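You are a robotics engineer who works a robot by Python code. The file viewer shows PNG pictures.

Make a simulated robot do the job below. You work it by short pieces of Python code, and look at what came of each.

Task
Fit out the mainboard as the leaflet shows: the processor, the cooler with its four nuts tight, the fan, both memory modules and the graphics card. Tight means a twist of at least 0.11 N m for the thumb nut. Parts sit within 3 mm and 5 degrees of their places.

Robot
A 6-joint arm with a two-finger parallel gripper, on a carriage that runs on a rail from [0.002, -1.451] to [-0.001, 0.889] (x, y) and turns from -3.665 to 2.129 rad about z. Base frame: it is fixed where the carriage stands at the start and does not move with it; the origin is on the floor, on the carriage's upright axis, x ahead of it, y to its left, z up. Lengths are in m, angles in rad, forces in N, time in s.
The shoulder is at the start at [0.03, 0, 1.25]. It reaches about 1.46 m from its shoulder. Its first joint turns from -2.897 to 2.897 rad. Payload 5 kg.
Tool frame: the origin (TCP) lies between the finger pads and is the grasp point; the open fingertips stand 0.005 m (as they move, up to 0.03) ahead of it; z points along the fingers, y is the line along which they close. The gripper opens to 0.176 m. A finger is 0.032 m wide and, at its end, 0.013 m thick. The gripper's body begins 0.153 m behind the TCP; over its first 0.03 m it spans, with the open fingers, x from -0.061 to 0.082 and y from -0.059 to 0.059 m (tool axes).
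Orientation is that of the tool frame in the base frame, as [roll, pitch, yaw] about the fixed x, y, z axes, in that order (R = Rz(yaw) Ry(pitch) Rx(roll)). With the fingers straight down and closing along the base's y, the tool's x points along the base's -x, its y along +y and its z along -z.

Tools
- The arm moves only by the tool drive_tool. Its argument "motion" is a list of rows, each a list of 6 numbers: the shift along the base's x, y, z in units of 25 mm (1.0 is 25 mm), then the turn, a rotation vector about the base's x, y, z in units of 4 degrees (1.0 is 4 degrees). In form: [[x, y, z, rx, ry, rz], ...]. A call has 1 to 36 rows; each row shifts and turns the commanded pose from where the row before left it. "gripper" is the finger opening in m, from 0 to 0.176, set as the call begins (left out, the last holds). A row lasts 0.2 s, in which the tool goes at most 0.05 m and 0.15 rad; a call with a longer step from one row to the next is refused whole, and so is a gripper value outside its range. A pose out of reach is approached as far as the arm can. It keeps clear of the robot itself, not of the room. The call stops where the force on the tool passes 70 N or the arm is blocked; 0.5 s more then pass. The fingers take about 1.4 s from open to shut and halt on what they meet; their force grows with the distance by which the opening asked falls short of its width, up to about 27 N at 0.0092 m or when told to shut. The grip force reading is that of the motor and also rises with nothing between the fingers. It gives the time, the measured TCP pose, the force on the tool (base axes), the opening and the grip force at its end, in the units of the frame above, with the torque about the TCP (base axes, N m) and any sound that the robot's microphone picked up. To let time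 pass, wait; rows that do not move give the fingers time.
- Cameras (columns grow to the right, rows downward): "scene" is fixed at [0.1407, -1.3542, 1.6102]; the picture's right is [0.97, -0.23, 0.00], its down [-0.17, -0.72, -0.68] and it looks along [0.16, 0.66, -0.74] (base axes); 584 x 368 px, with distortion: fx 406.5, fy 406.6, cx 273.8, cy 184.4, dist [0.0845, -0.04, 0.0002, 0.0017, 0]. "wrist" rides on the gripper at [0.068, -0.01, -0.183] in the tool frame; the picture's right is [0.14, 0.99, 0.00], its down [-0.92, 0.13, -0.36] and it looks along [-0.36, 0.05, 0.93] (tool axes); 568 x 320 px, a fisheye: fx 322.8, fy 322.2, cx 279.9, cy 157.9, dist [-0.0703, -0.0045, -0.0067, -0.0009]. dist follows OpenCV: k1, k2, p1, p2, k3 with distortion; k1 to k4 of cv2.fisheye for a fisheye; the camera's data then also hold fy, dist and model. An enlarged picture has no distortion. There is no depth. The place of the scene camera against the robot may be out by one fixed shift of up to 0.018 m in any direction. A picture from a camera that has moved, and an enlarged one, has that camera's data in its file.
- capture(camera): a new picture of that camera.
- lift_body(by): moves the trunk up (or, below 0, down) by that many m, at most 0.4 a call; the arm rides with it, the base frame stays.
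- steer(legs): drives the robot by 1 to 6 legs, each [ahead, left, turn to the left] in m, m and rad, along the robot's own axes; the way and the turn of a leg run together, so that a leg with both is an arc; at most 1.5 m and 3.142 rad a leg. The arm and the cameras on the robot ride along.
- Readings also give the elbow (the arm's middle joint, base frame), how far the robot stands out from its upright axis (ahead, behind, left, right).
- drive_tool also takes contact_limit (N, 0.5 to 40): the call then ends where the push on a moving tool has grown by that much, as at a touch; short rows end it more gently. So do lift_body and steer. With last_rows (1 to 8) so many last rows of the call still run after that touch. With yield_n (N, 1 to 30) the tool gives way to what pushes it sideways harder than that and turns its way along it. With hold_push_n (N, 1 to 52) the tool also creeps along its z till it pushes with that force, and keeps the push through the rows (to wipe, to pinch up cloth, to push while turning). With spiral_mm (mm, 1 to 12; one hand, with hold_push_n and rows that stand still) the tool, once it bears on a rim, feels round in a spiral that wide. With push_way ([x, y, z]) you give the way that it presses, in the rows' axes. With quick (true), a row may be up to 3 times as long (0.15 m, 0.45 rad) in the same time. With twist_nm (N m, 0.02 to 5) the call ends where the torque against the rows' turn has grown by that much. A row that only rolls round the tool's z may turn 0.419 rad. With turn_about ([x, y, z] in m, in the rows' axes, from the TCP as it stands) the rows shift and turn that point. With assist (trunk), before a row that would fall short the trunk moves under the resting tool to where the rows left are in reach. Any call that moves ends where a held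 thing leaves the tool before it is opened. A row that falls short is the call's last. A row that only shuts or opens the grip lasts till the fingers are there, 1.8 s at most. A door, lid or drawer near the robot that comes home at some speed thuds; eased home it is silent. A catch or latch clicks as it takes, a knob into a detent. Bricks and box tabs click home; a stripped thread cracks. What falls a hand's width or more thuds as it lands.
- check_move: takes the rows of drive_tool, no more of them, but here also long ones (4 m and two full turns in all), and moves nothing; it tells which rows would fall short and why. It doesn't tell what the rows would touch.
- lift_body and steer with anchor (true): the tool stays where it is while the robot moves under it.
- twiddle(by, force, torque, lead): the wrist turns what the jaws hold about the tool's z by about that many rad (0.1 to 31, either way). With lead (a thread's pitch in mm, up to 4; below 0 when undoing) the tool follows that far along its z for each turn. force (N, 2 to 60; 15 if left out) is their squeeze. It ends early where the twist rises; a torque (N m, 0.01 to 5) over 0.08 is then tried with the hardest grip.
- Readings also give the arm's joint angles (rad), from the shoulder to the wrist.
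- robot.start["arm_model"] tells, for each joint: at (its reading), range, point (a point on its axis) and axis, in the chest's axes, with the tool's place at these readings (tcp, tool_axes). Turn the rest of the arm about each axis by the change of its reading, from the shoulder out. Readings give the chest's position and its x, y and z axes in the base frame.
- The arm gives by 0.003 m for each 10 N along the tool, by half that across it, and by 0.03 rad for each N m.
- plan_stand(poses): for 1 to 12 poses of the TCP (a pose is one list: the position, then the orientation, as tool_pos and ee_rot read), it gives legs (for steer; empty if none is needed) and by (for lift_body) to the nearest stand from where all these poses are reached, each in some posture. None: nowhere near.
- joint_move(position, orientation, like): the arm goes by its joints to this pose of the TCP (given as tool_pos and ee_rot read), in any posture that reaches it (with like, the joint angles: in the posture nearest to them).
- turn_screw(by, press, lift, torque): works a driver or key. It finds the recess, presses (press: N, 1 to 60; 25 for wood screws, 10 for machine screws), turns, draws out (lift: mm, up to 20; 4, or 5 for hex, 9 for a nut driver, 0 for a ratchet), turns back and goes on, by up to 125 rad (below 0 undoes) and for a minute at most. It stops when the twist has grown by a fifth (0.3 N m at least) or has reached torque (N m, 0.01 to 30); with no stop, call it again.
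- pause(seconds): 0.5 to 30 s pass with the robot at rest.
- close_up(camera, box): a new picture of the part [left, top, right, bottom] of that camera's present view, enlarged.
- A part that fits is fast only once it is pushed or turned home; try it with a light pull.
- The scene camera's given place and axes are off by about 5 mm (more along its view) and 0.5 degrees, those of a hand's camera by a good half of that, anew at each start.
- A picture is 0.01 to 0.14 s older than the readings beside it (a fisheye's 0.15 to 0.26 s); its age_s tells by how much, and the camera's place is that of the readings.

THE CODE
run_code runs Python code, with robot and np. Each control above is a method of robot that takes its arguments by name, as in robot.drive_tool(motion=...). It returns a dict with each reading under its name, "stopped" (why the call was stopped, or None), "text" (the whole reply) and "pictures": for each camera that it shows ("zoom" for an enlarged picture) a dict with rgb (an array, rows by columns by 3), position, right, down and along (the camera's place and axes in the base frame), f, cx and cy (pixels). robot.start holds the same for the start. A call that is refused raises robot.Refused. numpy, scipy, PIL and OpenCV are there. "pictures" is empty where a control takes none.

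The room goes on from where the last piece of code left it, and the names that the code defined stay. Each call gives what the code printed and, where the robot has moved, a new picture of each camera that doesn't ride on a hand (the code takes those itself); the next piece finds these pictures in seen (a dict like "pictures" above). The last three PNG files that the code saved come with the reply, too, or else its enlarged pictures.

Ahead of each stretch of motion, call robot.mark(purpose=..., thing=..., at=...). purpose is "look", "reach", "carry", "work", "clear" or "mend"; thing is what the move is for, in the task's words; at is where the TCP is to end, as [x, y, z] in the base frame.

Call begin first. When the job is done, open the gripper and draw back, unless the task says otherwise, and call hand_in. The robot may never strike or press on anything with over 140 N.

Request:
begin()

```text
The code runs in /workdir/runs/start0.
time_s: 0.0
tool_pos: [-0.1049, -0.6409, 1.0917]
ee_rot: [3.141, 0.002, -3.141]
force: [0.0, 0.3, 0.7]
torque: [-0.01, -0.03, 0.0]
width: 0.1763
gripper_force: 0.1
joint angles: [1.782, 0.515, 0.0, 2.046, 0.0, 0.581, -1.782]
elbow: [-0.0442, -0.3506, 1.7918]
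trunk travel left (down, up): [-0.217, 0.133]
robot x, y, heading: [-0.001, 0.0042, 0.003]
stands out: [0.247, 0.247, 1.119, 1.681]
chest position: [0.0001, -0.0004, 1.2505]
chest axes: [[1.0, 0.0, 0.0], [0.0, 1.0, 0.0], [0.0, 0.0, 1.0]]
at 0 s; pictures: scene
```

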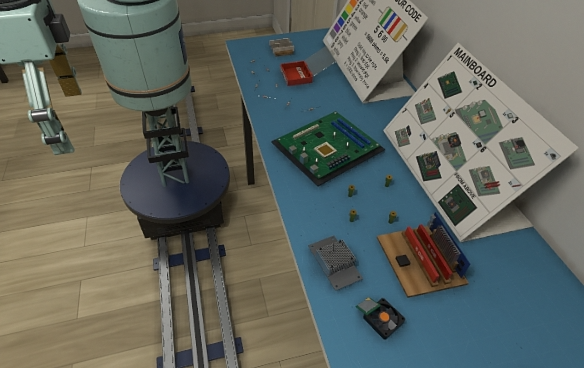

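```python
from PIL import Image
import json
print({k:(v if k not in('pictures',) else list(v.keys())) for k,v in robot.start.items()})
def save(p,name,scale=1):
    im=Image.fromarray(p['rgb'])
    if scale!=1: im=im.resize((int(im.width*scale),int(im.height*scale)),Image.LANCZOS)
    im.save(name)
r=robot.close_up(camera='scene',box=[380,40,584,245]); p=r['pictures']['zoom']; print(p['rgb'].shape,{k:v for k,v in p.items() if k!='rgb'})
save(p,'a.png')
r=robot.close_up(camera='scene',box=[265,100,395,195]); save(r['pictures']['zoom'],'b.png')
r=robot.close_up(camera='scene',box=[295,165,485,350]); save(r['pictures']['zoom'],'c.png')
```

```text
{'stopped': None, 'text': 'time_s: 0.0\ntool_pos: [-0.1049, -0.6409, 1.0917]\nee_rot: [3.141, 0.002, -3.141]\nforce: [0.0, 0.3, 0.7]\ntorque: [-0.01, -0.03, 0.0]\nwidth: 0.1763\ngripper_force: 0.1\njoint angles: [1.782, 0.515, 0.0, 2.046, 0.0, 0.581, -1.782]\nelbow: [-0.0442, -0.3506, 1.7918]\ntrunk travel left (down, up): [-0.217, 0.133]\nrobot x, y, heading: [-0.001, 0.0042, 0.003]\nstands out: [0.247, 0.247, 1.119, 1.681]\nchest position: [0.0001, -0.0004, 1.2505]\nchest axes: [[1.0, 0.0, 0.0], [0.0, 1.0, 0.0], [0.0, 0.0, 1.0]]', 'time_s': 0.0, 'tool_pos': [-0.1049, -0.6409, 1.0917], 'ee_rot': [3.141, 0.002, -3.141], 'force': [0.0, 0.3, 0.7], 'torque': [-0.01, -0.03, 0.0], 'width': 0.1763, 'gripper_force': 0.1, 'joint angles': [1.782, 0.515, 0.0, 2.046, 0.0, 0.581, -1.782], 'elbow': [-0.0442, -0.3506, 1.7918], 'trunk travel left (down, up)': [-0.217, 0.133], 'robot x, y, heading': [-0.001, 0.0042, 0.003], 'stands out': [0.247, 0.247, 1.119, 1.681], 'chest position': [0.0001, -0.0004, 1.2505], 'chest axes': [[1.0, 0.0, 0.0], [0.0, 1.0, 0.0], [0.0, 0.0, 1.0]], 'pictures': ['scene', 'wrist'], 'arm_model': {'at': [1.78111, 0.51435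, 0.0, 2.0457, 0.0, 0.58154, -1.78111], 'range': [[-2.86234, 2.86234], [-1.46608, 2.05949], [0.0, 0.0], [0.03491, 2.56563], [-2.86234, 2.86234], [-2.00713, 2.00713], [-3.00197, 3.00197]], 'point': [[0.03, 0.0, -0.178], [0.03, 0.0, 0.0], [0.01, -0.0938, 0.1697], [-0.0449, -0.3508, 0.5434], [-0.07, -0.4685, 0.4424], [-0.1067, -0.6403, 0.1751], [-0.1067, -0.6403, 0.1051]], 'axis': [[0.0, 0.0, -1.0], [0.978, -0.2088, 0.0], [0.0, 0.0, 0.0], [0.978, -0.2088, 0.0], [-0.1147, -0.5373, -0.8356], [0.978, -0.2088, 0.0], [0.0, 0.0, -1.0]], 'slides': [False, False, False, False, False, False, False], 'tcp': [-0.1067, -0.6403, -0.1579], 'tool_axes': [[-1.0, 0.0, 0.0], [0.0, 1.0, 0.0], [0.0, 0.0, -1.0]]}}
(372, 584, 3) {'position': array([ 0.1407, -1.3542,  1.6102]), 'right': array([ 0.9728, -0.2318,  0.    ]), 'down': array([-0.1707, -0.7161, -0.6768]), 'along': array([ 0.1569,  0.6583, -0.7362]), 'f': 748.0, 'cx': 29.5, 'cy': 261.6, 'age_s': 0.11}
at 0 s; pictures: a.png, b.png, c.png
```

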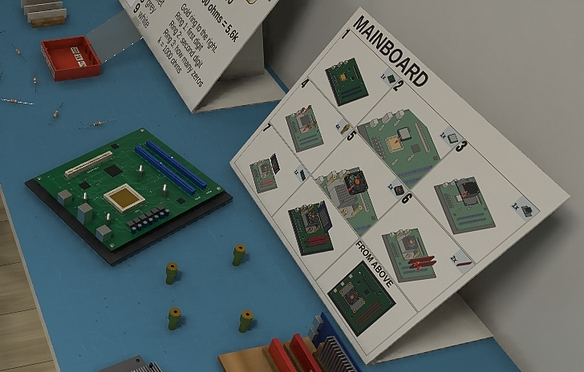

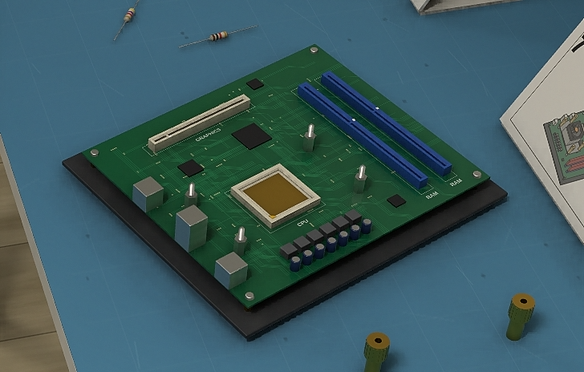

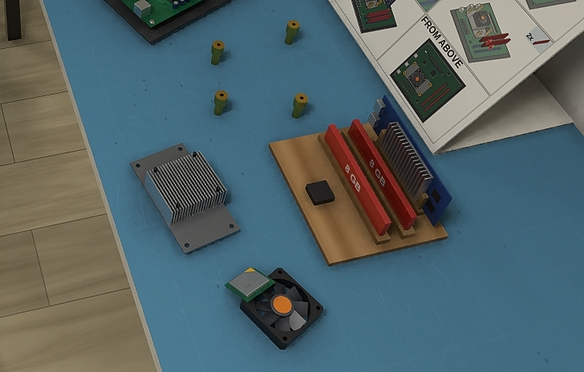

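```python
import cv2
def zoom(box,cam='scene'):
    return robot.close_up(camera=cam,box=list(box))['pictures']['zoom']
def ray(p,u,v):
    d=p['along']+p['right']*(u-p['cx'])/p['f']+p['down']*(v-p['cy'])/p.get('fy',p['f'])
    return d/np.linalg.norm(d)
def proj(p,X):
    X=np.asarray(X,float)-p['position']
    z=X@p['along']
    return np.stack([p['cx']+p['f']*(X@p['right'])/z,p['cy']+p['f']*(X@p['down'])/z],-1)
# mosaic of the scene at 6x
def mosaic(box,f=406.5*6,n=1):
    l,t,r_,b=box
    u0=(l-273.8)*6;v0=(t-184.4)*6
    W=int((r_-l)*6);H=int((b-t)*6)
    acc=np.zeros((H,W,3));w=np.zeros((H,W,1))
    for y in np.arange(t-5,b,50):
        for x in np.arange(l-5,r_,80):
          x0=min(x,584-96);y0=min(y,368-60)
          for k in range(n):
            p=zoom([x0,y0,x0+96,y0+60])
            s=f/p['f']
            M=np.array([[s,0,-s*p['cx']-u0],[0,s,-s*p['cy']-v0]])
            acc+=cv2.warpAffine(p['rgb'].astype(np.float32),M,(W,H),flags=cv2.INTER_LINEAR)
            w+=cv2.warpAffine(np.ones(p['rgb'].shape[:2],np.float32),M,(W,H),flags=cv2.INTER_LINEAR)[...,None]
    q=dict(p);q['rgb']=(acc/np.maximum(w,1e-6)).clip(0,255).astype(np.uint8);q['f']=f;q['cx']=-u0;q['cy']=-v0
    return q
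L=mosaic([378,36,584,250]); save(L,'a.png')
print({k:v for k,v in L.items() if k!='rgb'})
print({k:v for k,v in robot.start['pictures']['wrist'].items() if k!='rgb'})
save(robot.start['pictures']['wrist'],'b.png')
```

```text
{'position': array([ 0.1407, -1.3542,  1.6102]), 'right': array([ 0.9728, -0.2318,  0.    ]), 'down': array([-0.1707, -0.7161, -0.6768]), 'along': array([ 0.1569,  0.6583, -0.7362]), 'f': 2439.0, 'cx': -625.1999999999999, 'cy': 890.4000000000001, 'age_s': 0.11}
{'position': array([-0.1727, -0.6511,  1.275 ]), 'right': array([-0.1389,  0.9903,  0.    ]), 'down': array([0.9227, 0.1294, 0.3631]), 'along': array([ 0.3596,  0.0504, -0.9317]), 'f': 322.8, 'cx': 279.9, 'cy': 157.9, 'fy': 322.2, 'dist': array([-0.0703, -0.0045, -0.0067, -0.0009]), 'model': 'fisheye', 'age_s': 0.222}
at 0 s; pictures: a.png, b.png
```

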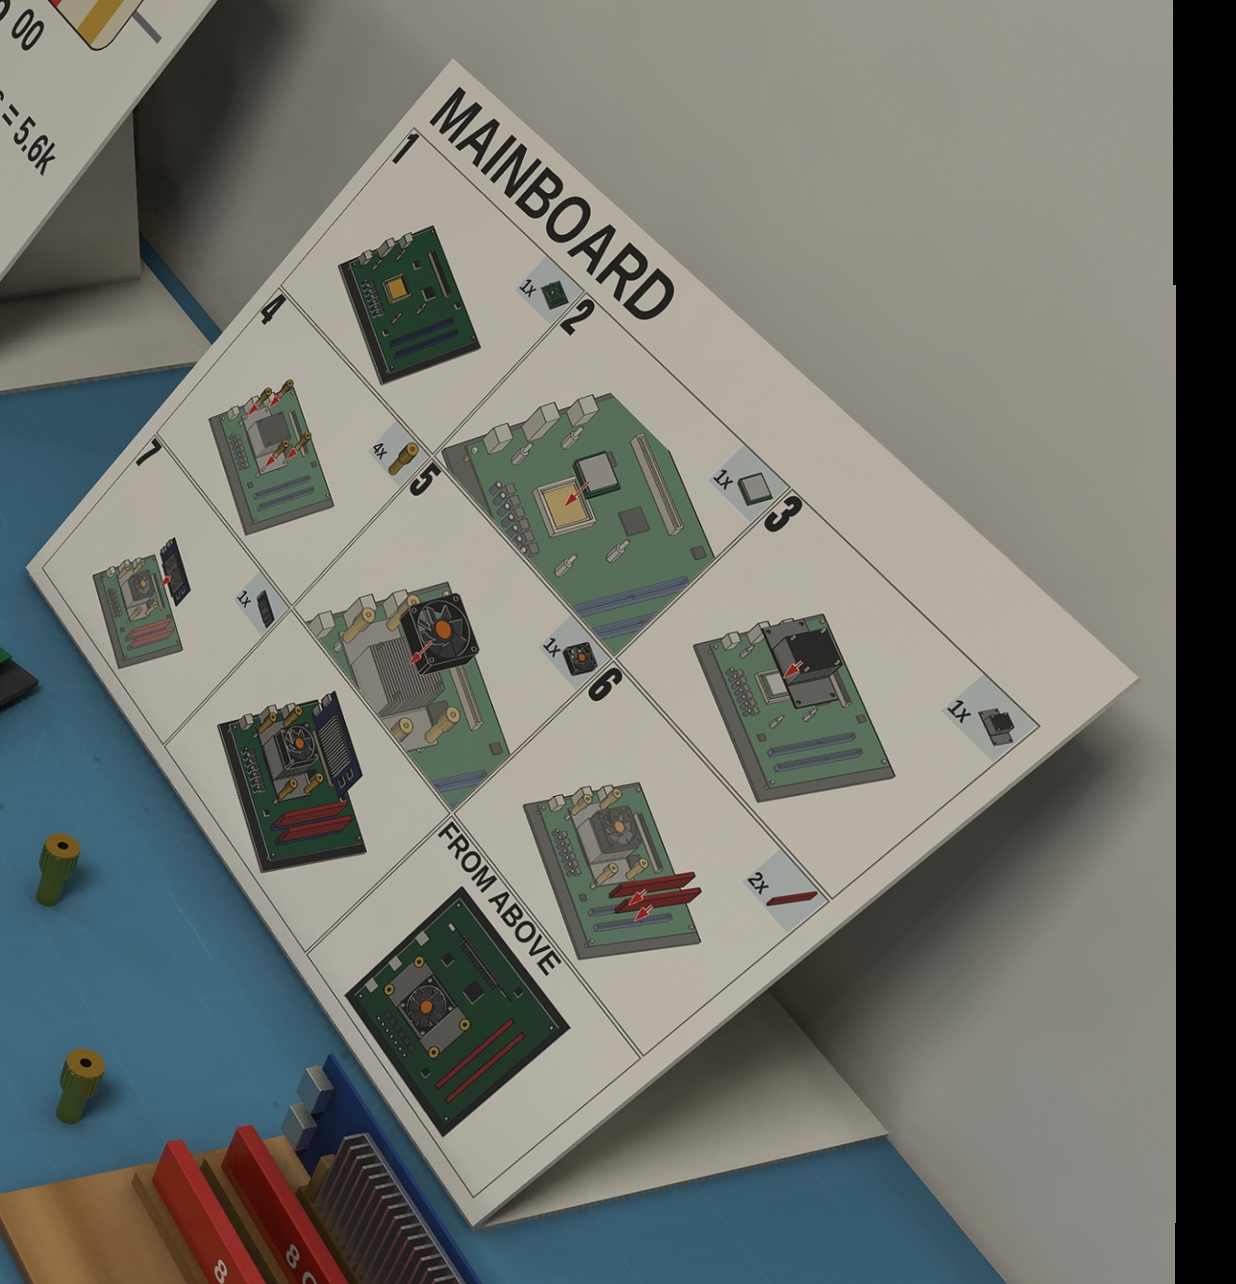

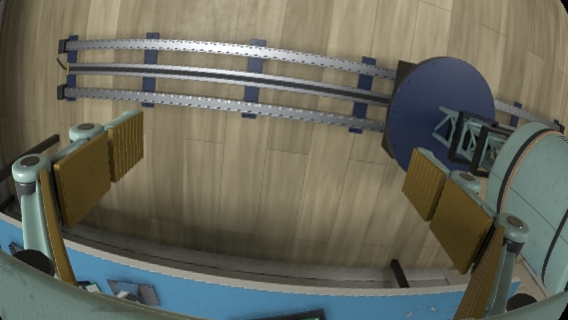

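```python
src=np.float32([[453,59],[1139,677],[476,1226],[26,568]])
W,H=1900,1500
Hm=cv2.getPerspectiveTransform(src,np.float32([[0,0],[W,0],[W,H],[0,H]]))
Lr=cv2.warpPerspective(L['rgb'],Hm,(W,H),flags=cv2.INTER_CUBIC)
Image.fromarray((Lr*1.35).clip(0,255).astype(np.uint8)).save('a.png')
B0=mosaic([262,100,410,235]); 
P0=mosaic([298,200,480,345]); 
def saveg(p,name,scale=1,g=0.75):
    rgb=p['rgb'] if isinstance(p,dict) else p
    save({'rgb':(255*(rgb/255.)**g).astype(np.uint8)},name,scale)
saveg(B0,'b.png',2); saveg(P0,'c.png',1.5)
```

```text
at 0 s; pictures: a.png, b.png, c.png
```

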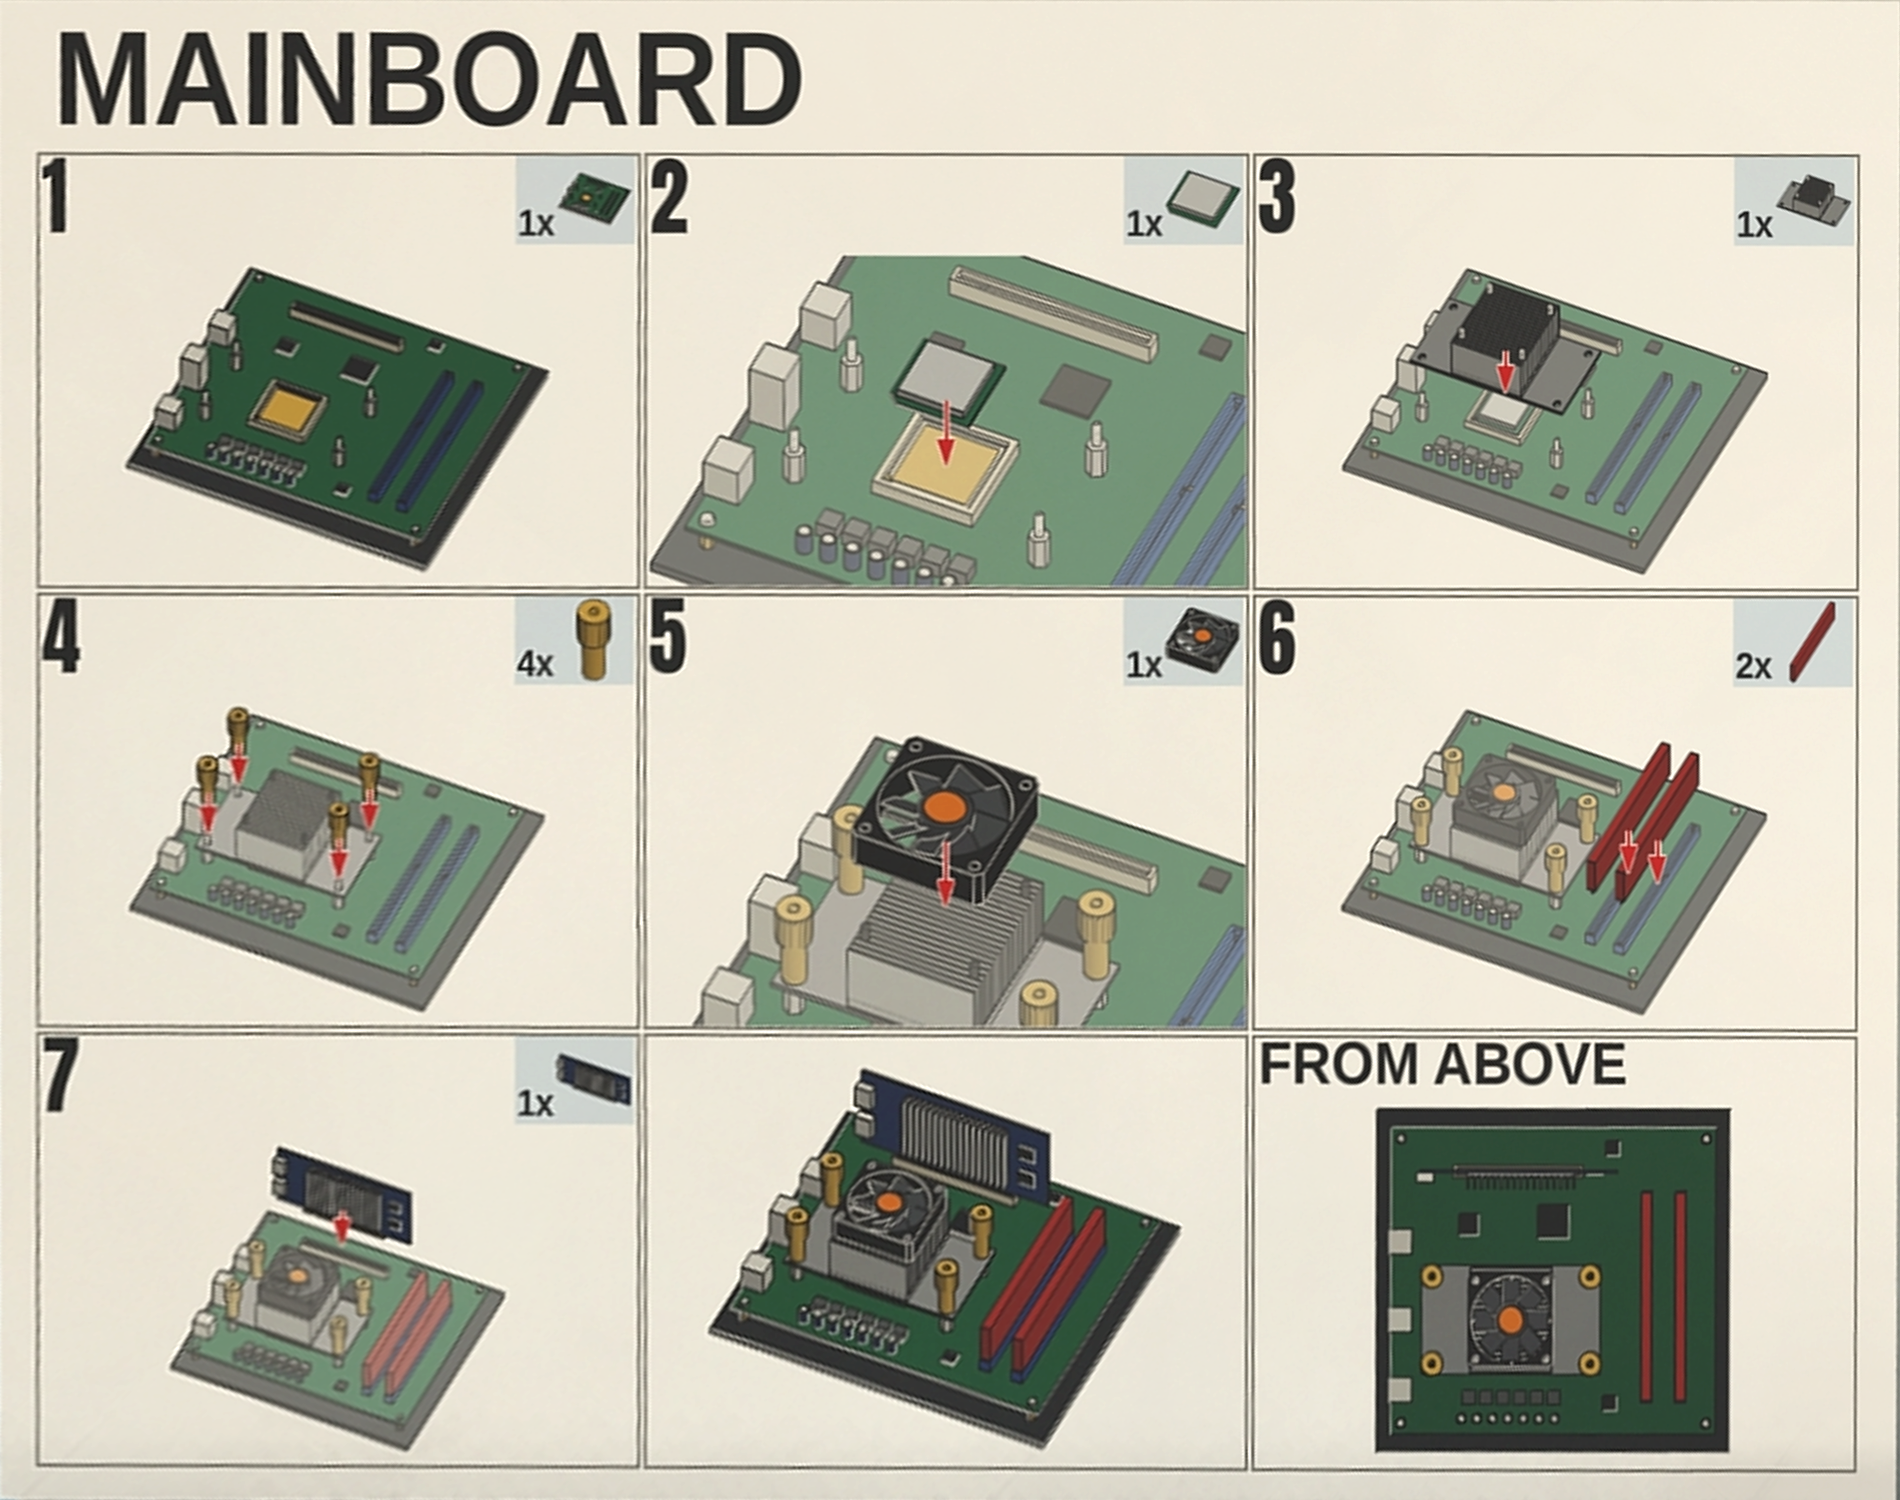

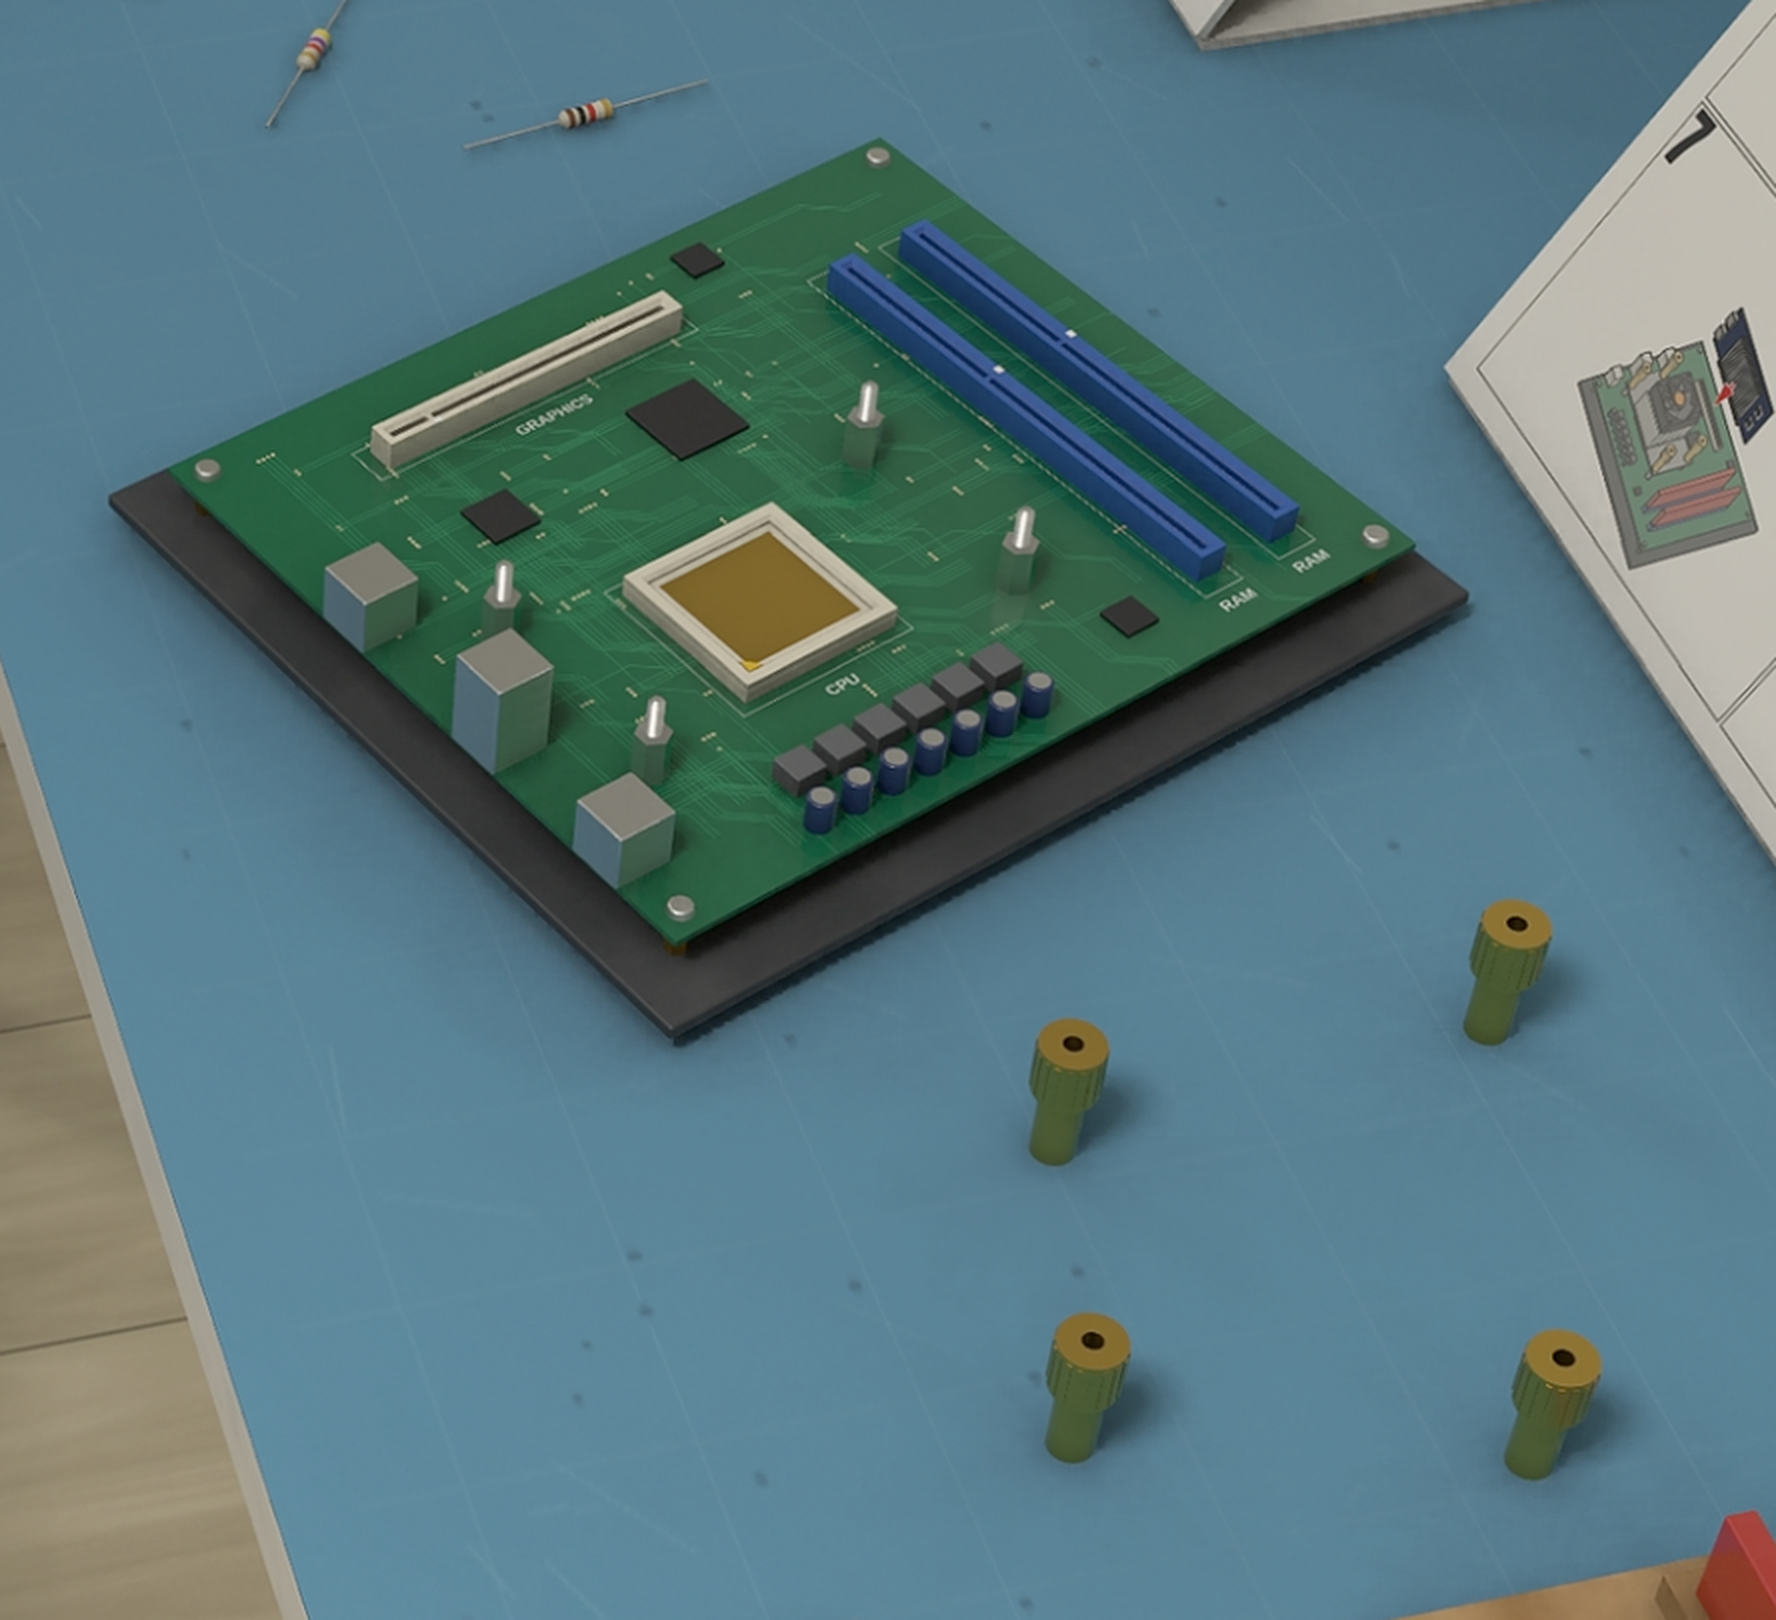

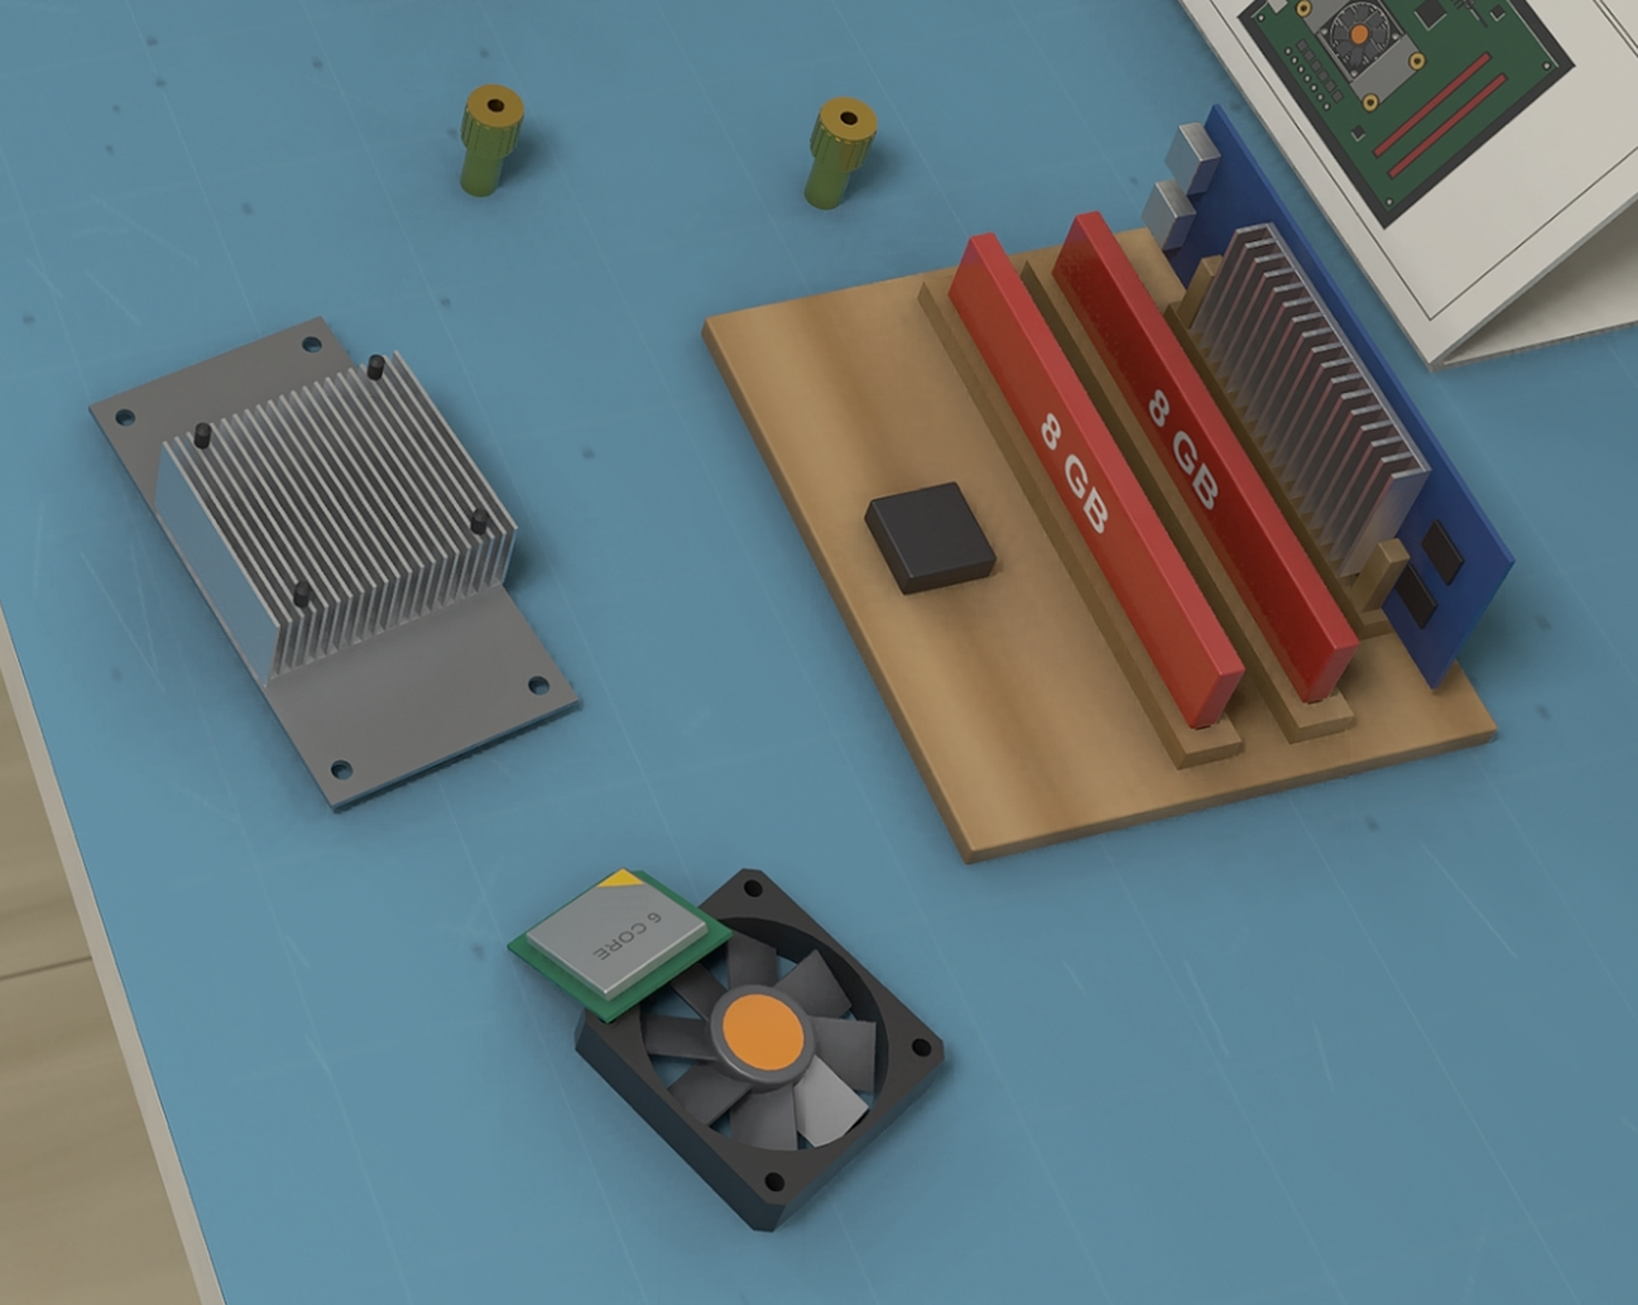

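```python
w1=zoom([60,255,175,320],'wrist'); saveg(w1,'a.png',2); print({k:v for k,v in w1.items() if k!='rgb'})
w2=zoom([0,0,568,320],'wrist'); saveg(w2,'b.png',2); print({k:v for k,v in w2.items() if k!='rgb'})
s1=mosaic([0,0,130,170]); saveg(s1,'c.png',1)
```

```text
{'position': array([-0.1727, -0.6511,  1.275 ]), 'right': array([-0.1389,  0.9903,  0.    ]), 'down': array([0.9227, 0.1294, 0.3631]), 'along': array([ 0.3596,  0.0504, -0.9317]), 'f': 845.8, 'cx': 867.1, 'cy': -175.3, 'age_s': 0.222}
{'position': array([-0.1727, -0.6511,  1.275 ]), 'right': array([-0.1389,  0.9903,  0.    ]), 'down': array([0.9227, 0.1294, 0.3631]), 'along': array([ 0.3596,  0.0504, -0.9317]), 'f': 132.4, 'cx': 283.8, 'cy': 283.8, 'age_s': 0.222}
Traceback (most recent call last):
  File "code4", line 4, in <module>
    s1=mosaic([0,0,130,170]); saveg(s1,'c.png',1)
  File "code2", line 22, in mosaic
    p=zoom([x0,y0,x0+96,y0+60])
  File "code2", line 4, in zoom
    return robot.close_up(camera=cam,box=list(box))['pictures']['zoom']
           ~~~~~~~~~~~~~~^^^^^^^^^^^^^^^^^^^^^^^^^^
Refused: -5 is not a number from 0 to 584
at 0 s; pictures: a.png, b.png
```

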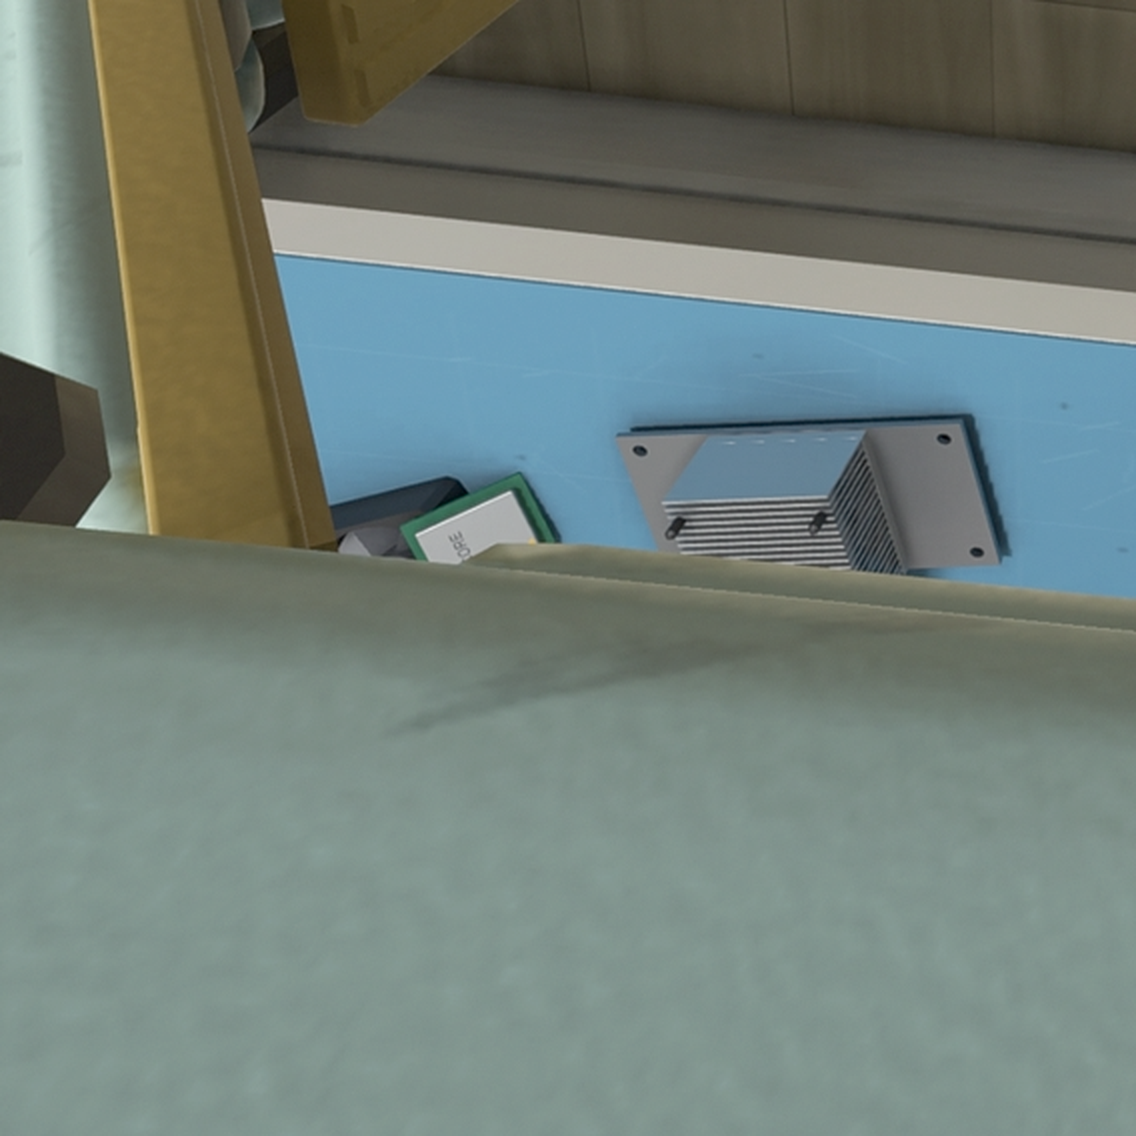

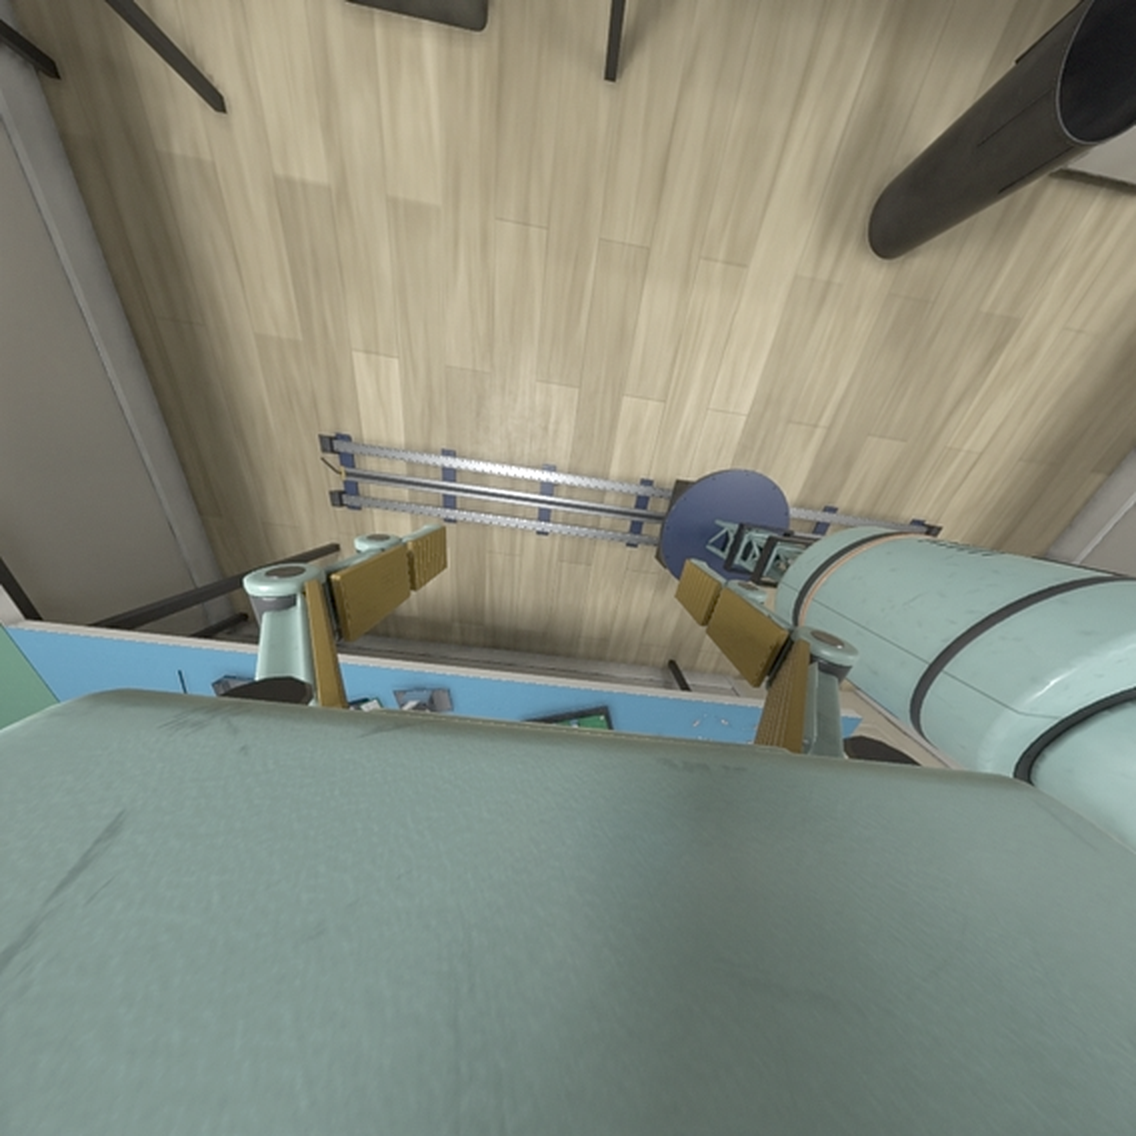

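```python
def px(u,v,s): return ((u+.5)/s-.5,(v+.5)/s-.5)
def tri(obs):
    A=np.zeros((3,3));b=np.zeros(3)
    for p,(u,v) in obs:
        d=ray(p,u,v);M=np.eye(3)-np.outer(d,d);A+=M;b+=M@p['position']
    X=np.linalg.solve(A,b)
    res=[np.linalg.norm(np.cross(X-p['position'],ray(p,*uv))) for p,uv in obs]
    return X,np.array(res)
def onz(p,uv,z):
    d=ray(p,*uv);return p['position']+d*(z-p['position'][2])/d[2]
np.set_printoptions(precision=4,suppress=True,linewidth=160)
for a,b in [((640,451),(342,769)),((944,439),(124,417)),((977,552),(312,344)),((520,473),(507,947)),((401,526),(611,1021)),((680,521),(301,587)),((822,516),(203,428))]:
    print(*tri([(w1,px(*a,2)),(P0,px(*b,1.5))]))
def mosaic(box,f=406.5*6,n=1):
    l,t,r_,b=box
    u0=(l-273.8)*6;v0=(t-184.4)*6
    W=int((r_-l)*6);H=int((b-t)*6)
    acc=np.zeros((H,W,3));w=np.zeros((H,W,1))
    for y in np.arange(t-5,b,50):
        for x in np.arange(l-5,r_,80):
          x0=max(0,min(x,584-96));y0=max(0,min(y,368-60))
          for k in range(n):
            p=zoom([x0,y0,x0+96,y0+60])
            s=f/p['f']
            M=np.array([[s,0,-s*p['cx']-u0],[0,s,-s*p['cy']-v0]])
            acc+=cv2.warpAffine(p['rgb'].astype(np.float32),M,(W,H),flags=cv2.INTER_LINEAR)
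            w+=cv2.warpAffine(np.ones(p['rgb'].shape[:2],np.float32),M,(W,H),flags=cv2.INTER_LINEAR)[...,None]
    q=dict(p);q['rgb']=(acc/np.maximum(w,1e-6)).clip(0,255).astype(np.uint8);q['f']=f;q['cx']=-u0;q['cy']=-v0
    return q
s1=mosaic([0,0,130,170]); saveg(s1,'c.png',1)
z=zoom([350,290,410,340]); saveg(z,'a.png',2.5); Z0=z
```

```text
[ 0.367  -0.9684  0.818 ] [0.0051 0.0051]
[ 0.3459 -0.8606  0.8182] [0.005 0.005]
[ 0.4003 -0.8504  0.8178] [0.0053 0.0053]
[ 0.3911 -1.0172  0.8115] [0.0049 0.0049]
[ 0.401  -1.0474  0.83  ] [0.0054 0.0054]
[ 0.3636 -0.9366  0.8483] [0.0064 0.0064]
[ 0.3547 -0.8885  0.8484] [0.0065 0.0065]
at 0 s; pictures: c.png, a.png
```

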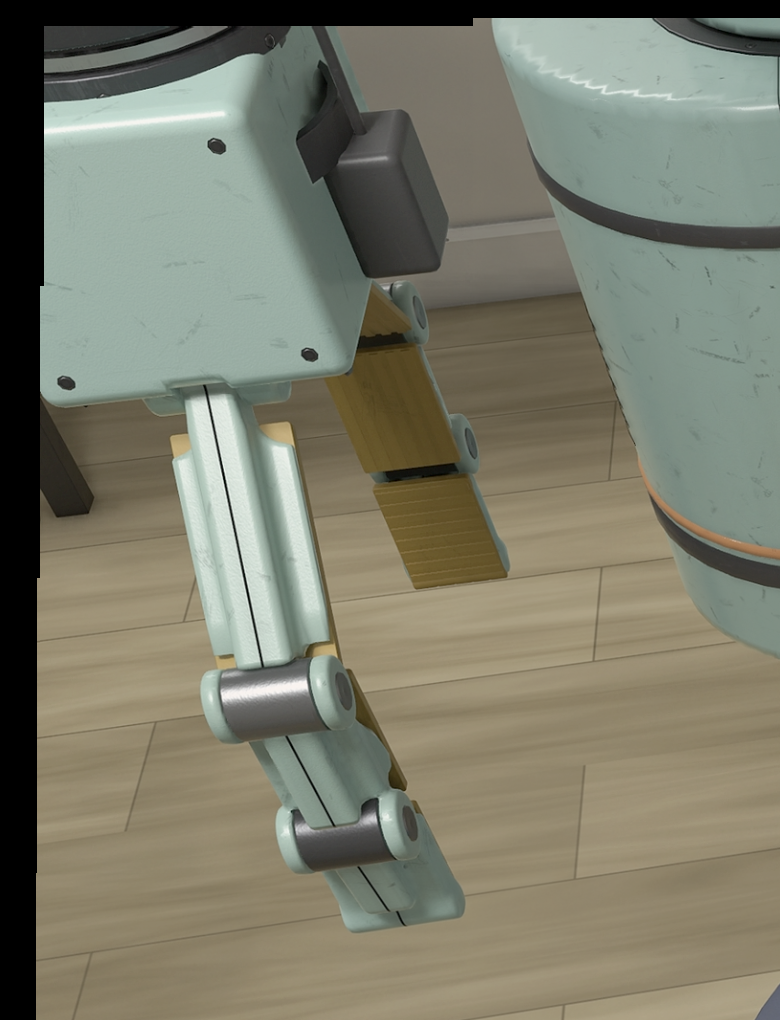

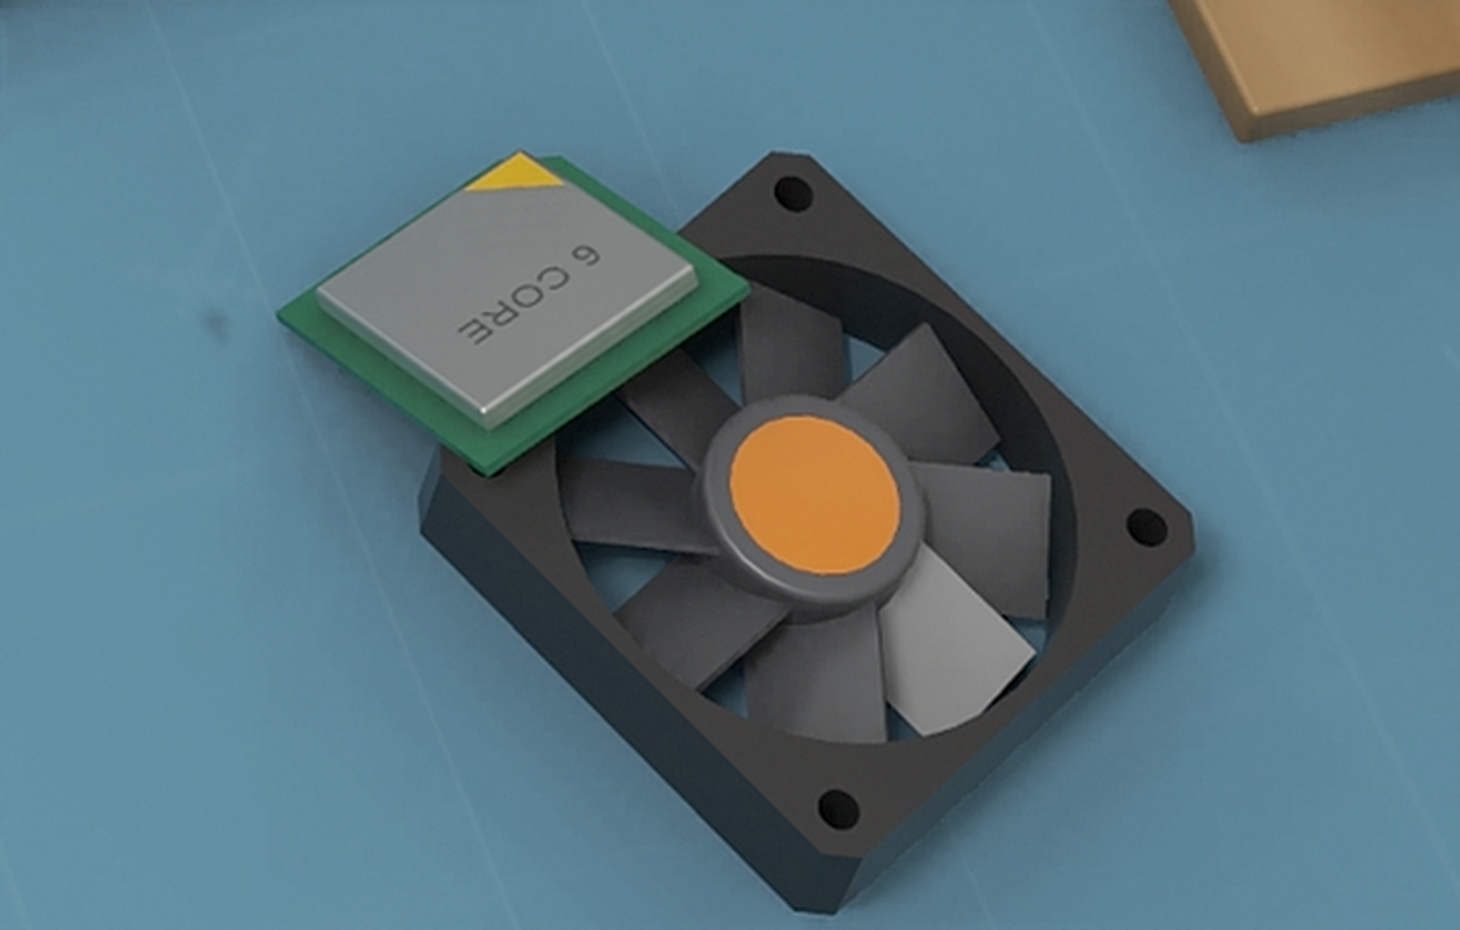

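```python
from scipy.spatial.transform import Rotation as Rot
from scipy.optimize import least_squares
f0L=zoom([90,95,190,195],'wrist'); f0R=zoom([375,135,475,235],'wrist')
saveg(f0L,'a.png',2); saveg(f0R,'b.png',2)
st0=robot.start
def pose(r): return np.array(r['tool_pos']),Rot.from_euler('xyz',r['ee_rot']).as_matrix()
t,R=pose(st0)
for p,sy in((f0L,-1),(f0R,1)):
    print(p['f'],[proj(p,t+R@np.array([sx*.016,sy*.088,.005]))*2 for sx in(-1,1)])
print([proj(s1,t+R@np.array([sx*.016,sy*.088,.005])) for sx in(-1,1) for sy in (-1,1)])
for n,uv,z in [('tray',(676,1033),.813),('tray',(1468,594),.813),('tray',(109,497),.813),('sock',(748,686),.826),('sock',(897,605),.826),('sock',(772,502),.826),('sock',(623,577),.826),('stud',(505,565),.85),('stud',(657,701),.85),('stud',(1025,510),.85),('stud',(870,385),.85),('nut',(1073,1044),.845),('nut',(1517,924),.845),('nut',(1092,1340),.845),('nut',(1563,1358),.845),('leaf',(1446,370),.81)]:
    print(n,onz(B0,px(*uv,2),z))
for n,uv,z in [('fan',(753,888),.825),('fan',(921,1047),.825),('fan',(774,1182),.825),('ram',(983,236),.85),('ram',(1232,670),.85),('gpu',(1217,105),.88),('gpu',(1512,560),.88),('leaf',(1433,368),.81)]:
    print(n,onz(P0,px(*uv,1.5),z))
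```

```text
1361.2 [array([721.8082, 686.424 ]), array([713.1121, 262.6719])]
1307.9 [array([263.3926, 563.935 ]), array([382.8172, 190.9302])]
[array([462.6561, 932.4247]), array([504.7074, 604.6647]), array([354.4653, 949.0822]), array([411.1234, 617.2358])]
tray [ 0.4241 -0.6745  0.813 ]
tray [ 0.6533 -0.5819  0.813 ]
tray [ 0.3427 -0.4717  0.813 ]
sock [ 0.469 -0.585  0.826]
sock [ 0.512  -0.5667  0.826 ]
sock [ 0.4948 -0.525   0.826 ]
sock [ 0.4518 -0.5423  0.826 ]
stud [ 0.417  -0.5569  0.85  ]
stud [ 0.4375 -0.6085  0.85  ]
stud [ 0.5407 -0.5668  0.85  ]
stud [ 0.5203 -0.5156  0.85  ]
nut [ 0.4936 -0.7243  0.845 ]
nut [ 0.5997 -0.7135  0.845 ]
nut [ 0.4686 -0.8008  0.845 ]
nut [ 0.5586 -0.827   0.845 ]
leaf [ 0.6842 -0.4998  0.81  ]
fan [ 0.4518 -1.0189  0.825 ]
fan [ 0.4728 -1.0636  0.825 ]
fan [ 0.428  -1.0847  0.825 ]
ram [ 0.5733 -0.8744  0.85  ]
ram [ 0.5736 -1.0043  0.85  ]
gpu [ 0.633  -0.8689  0.88  ]
gpu [ 0.6334 -1.007   0.88  ]
leaf [ 0.6921 -0.9164  0.81  ]
at 0 s; pictures: a.png, b.png
```

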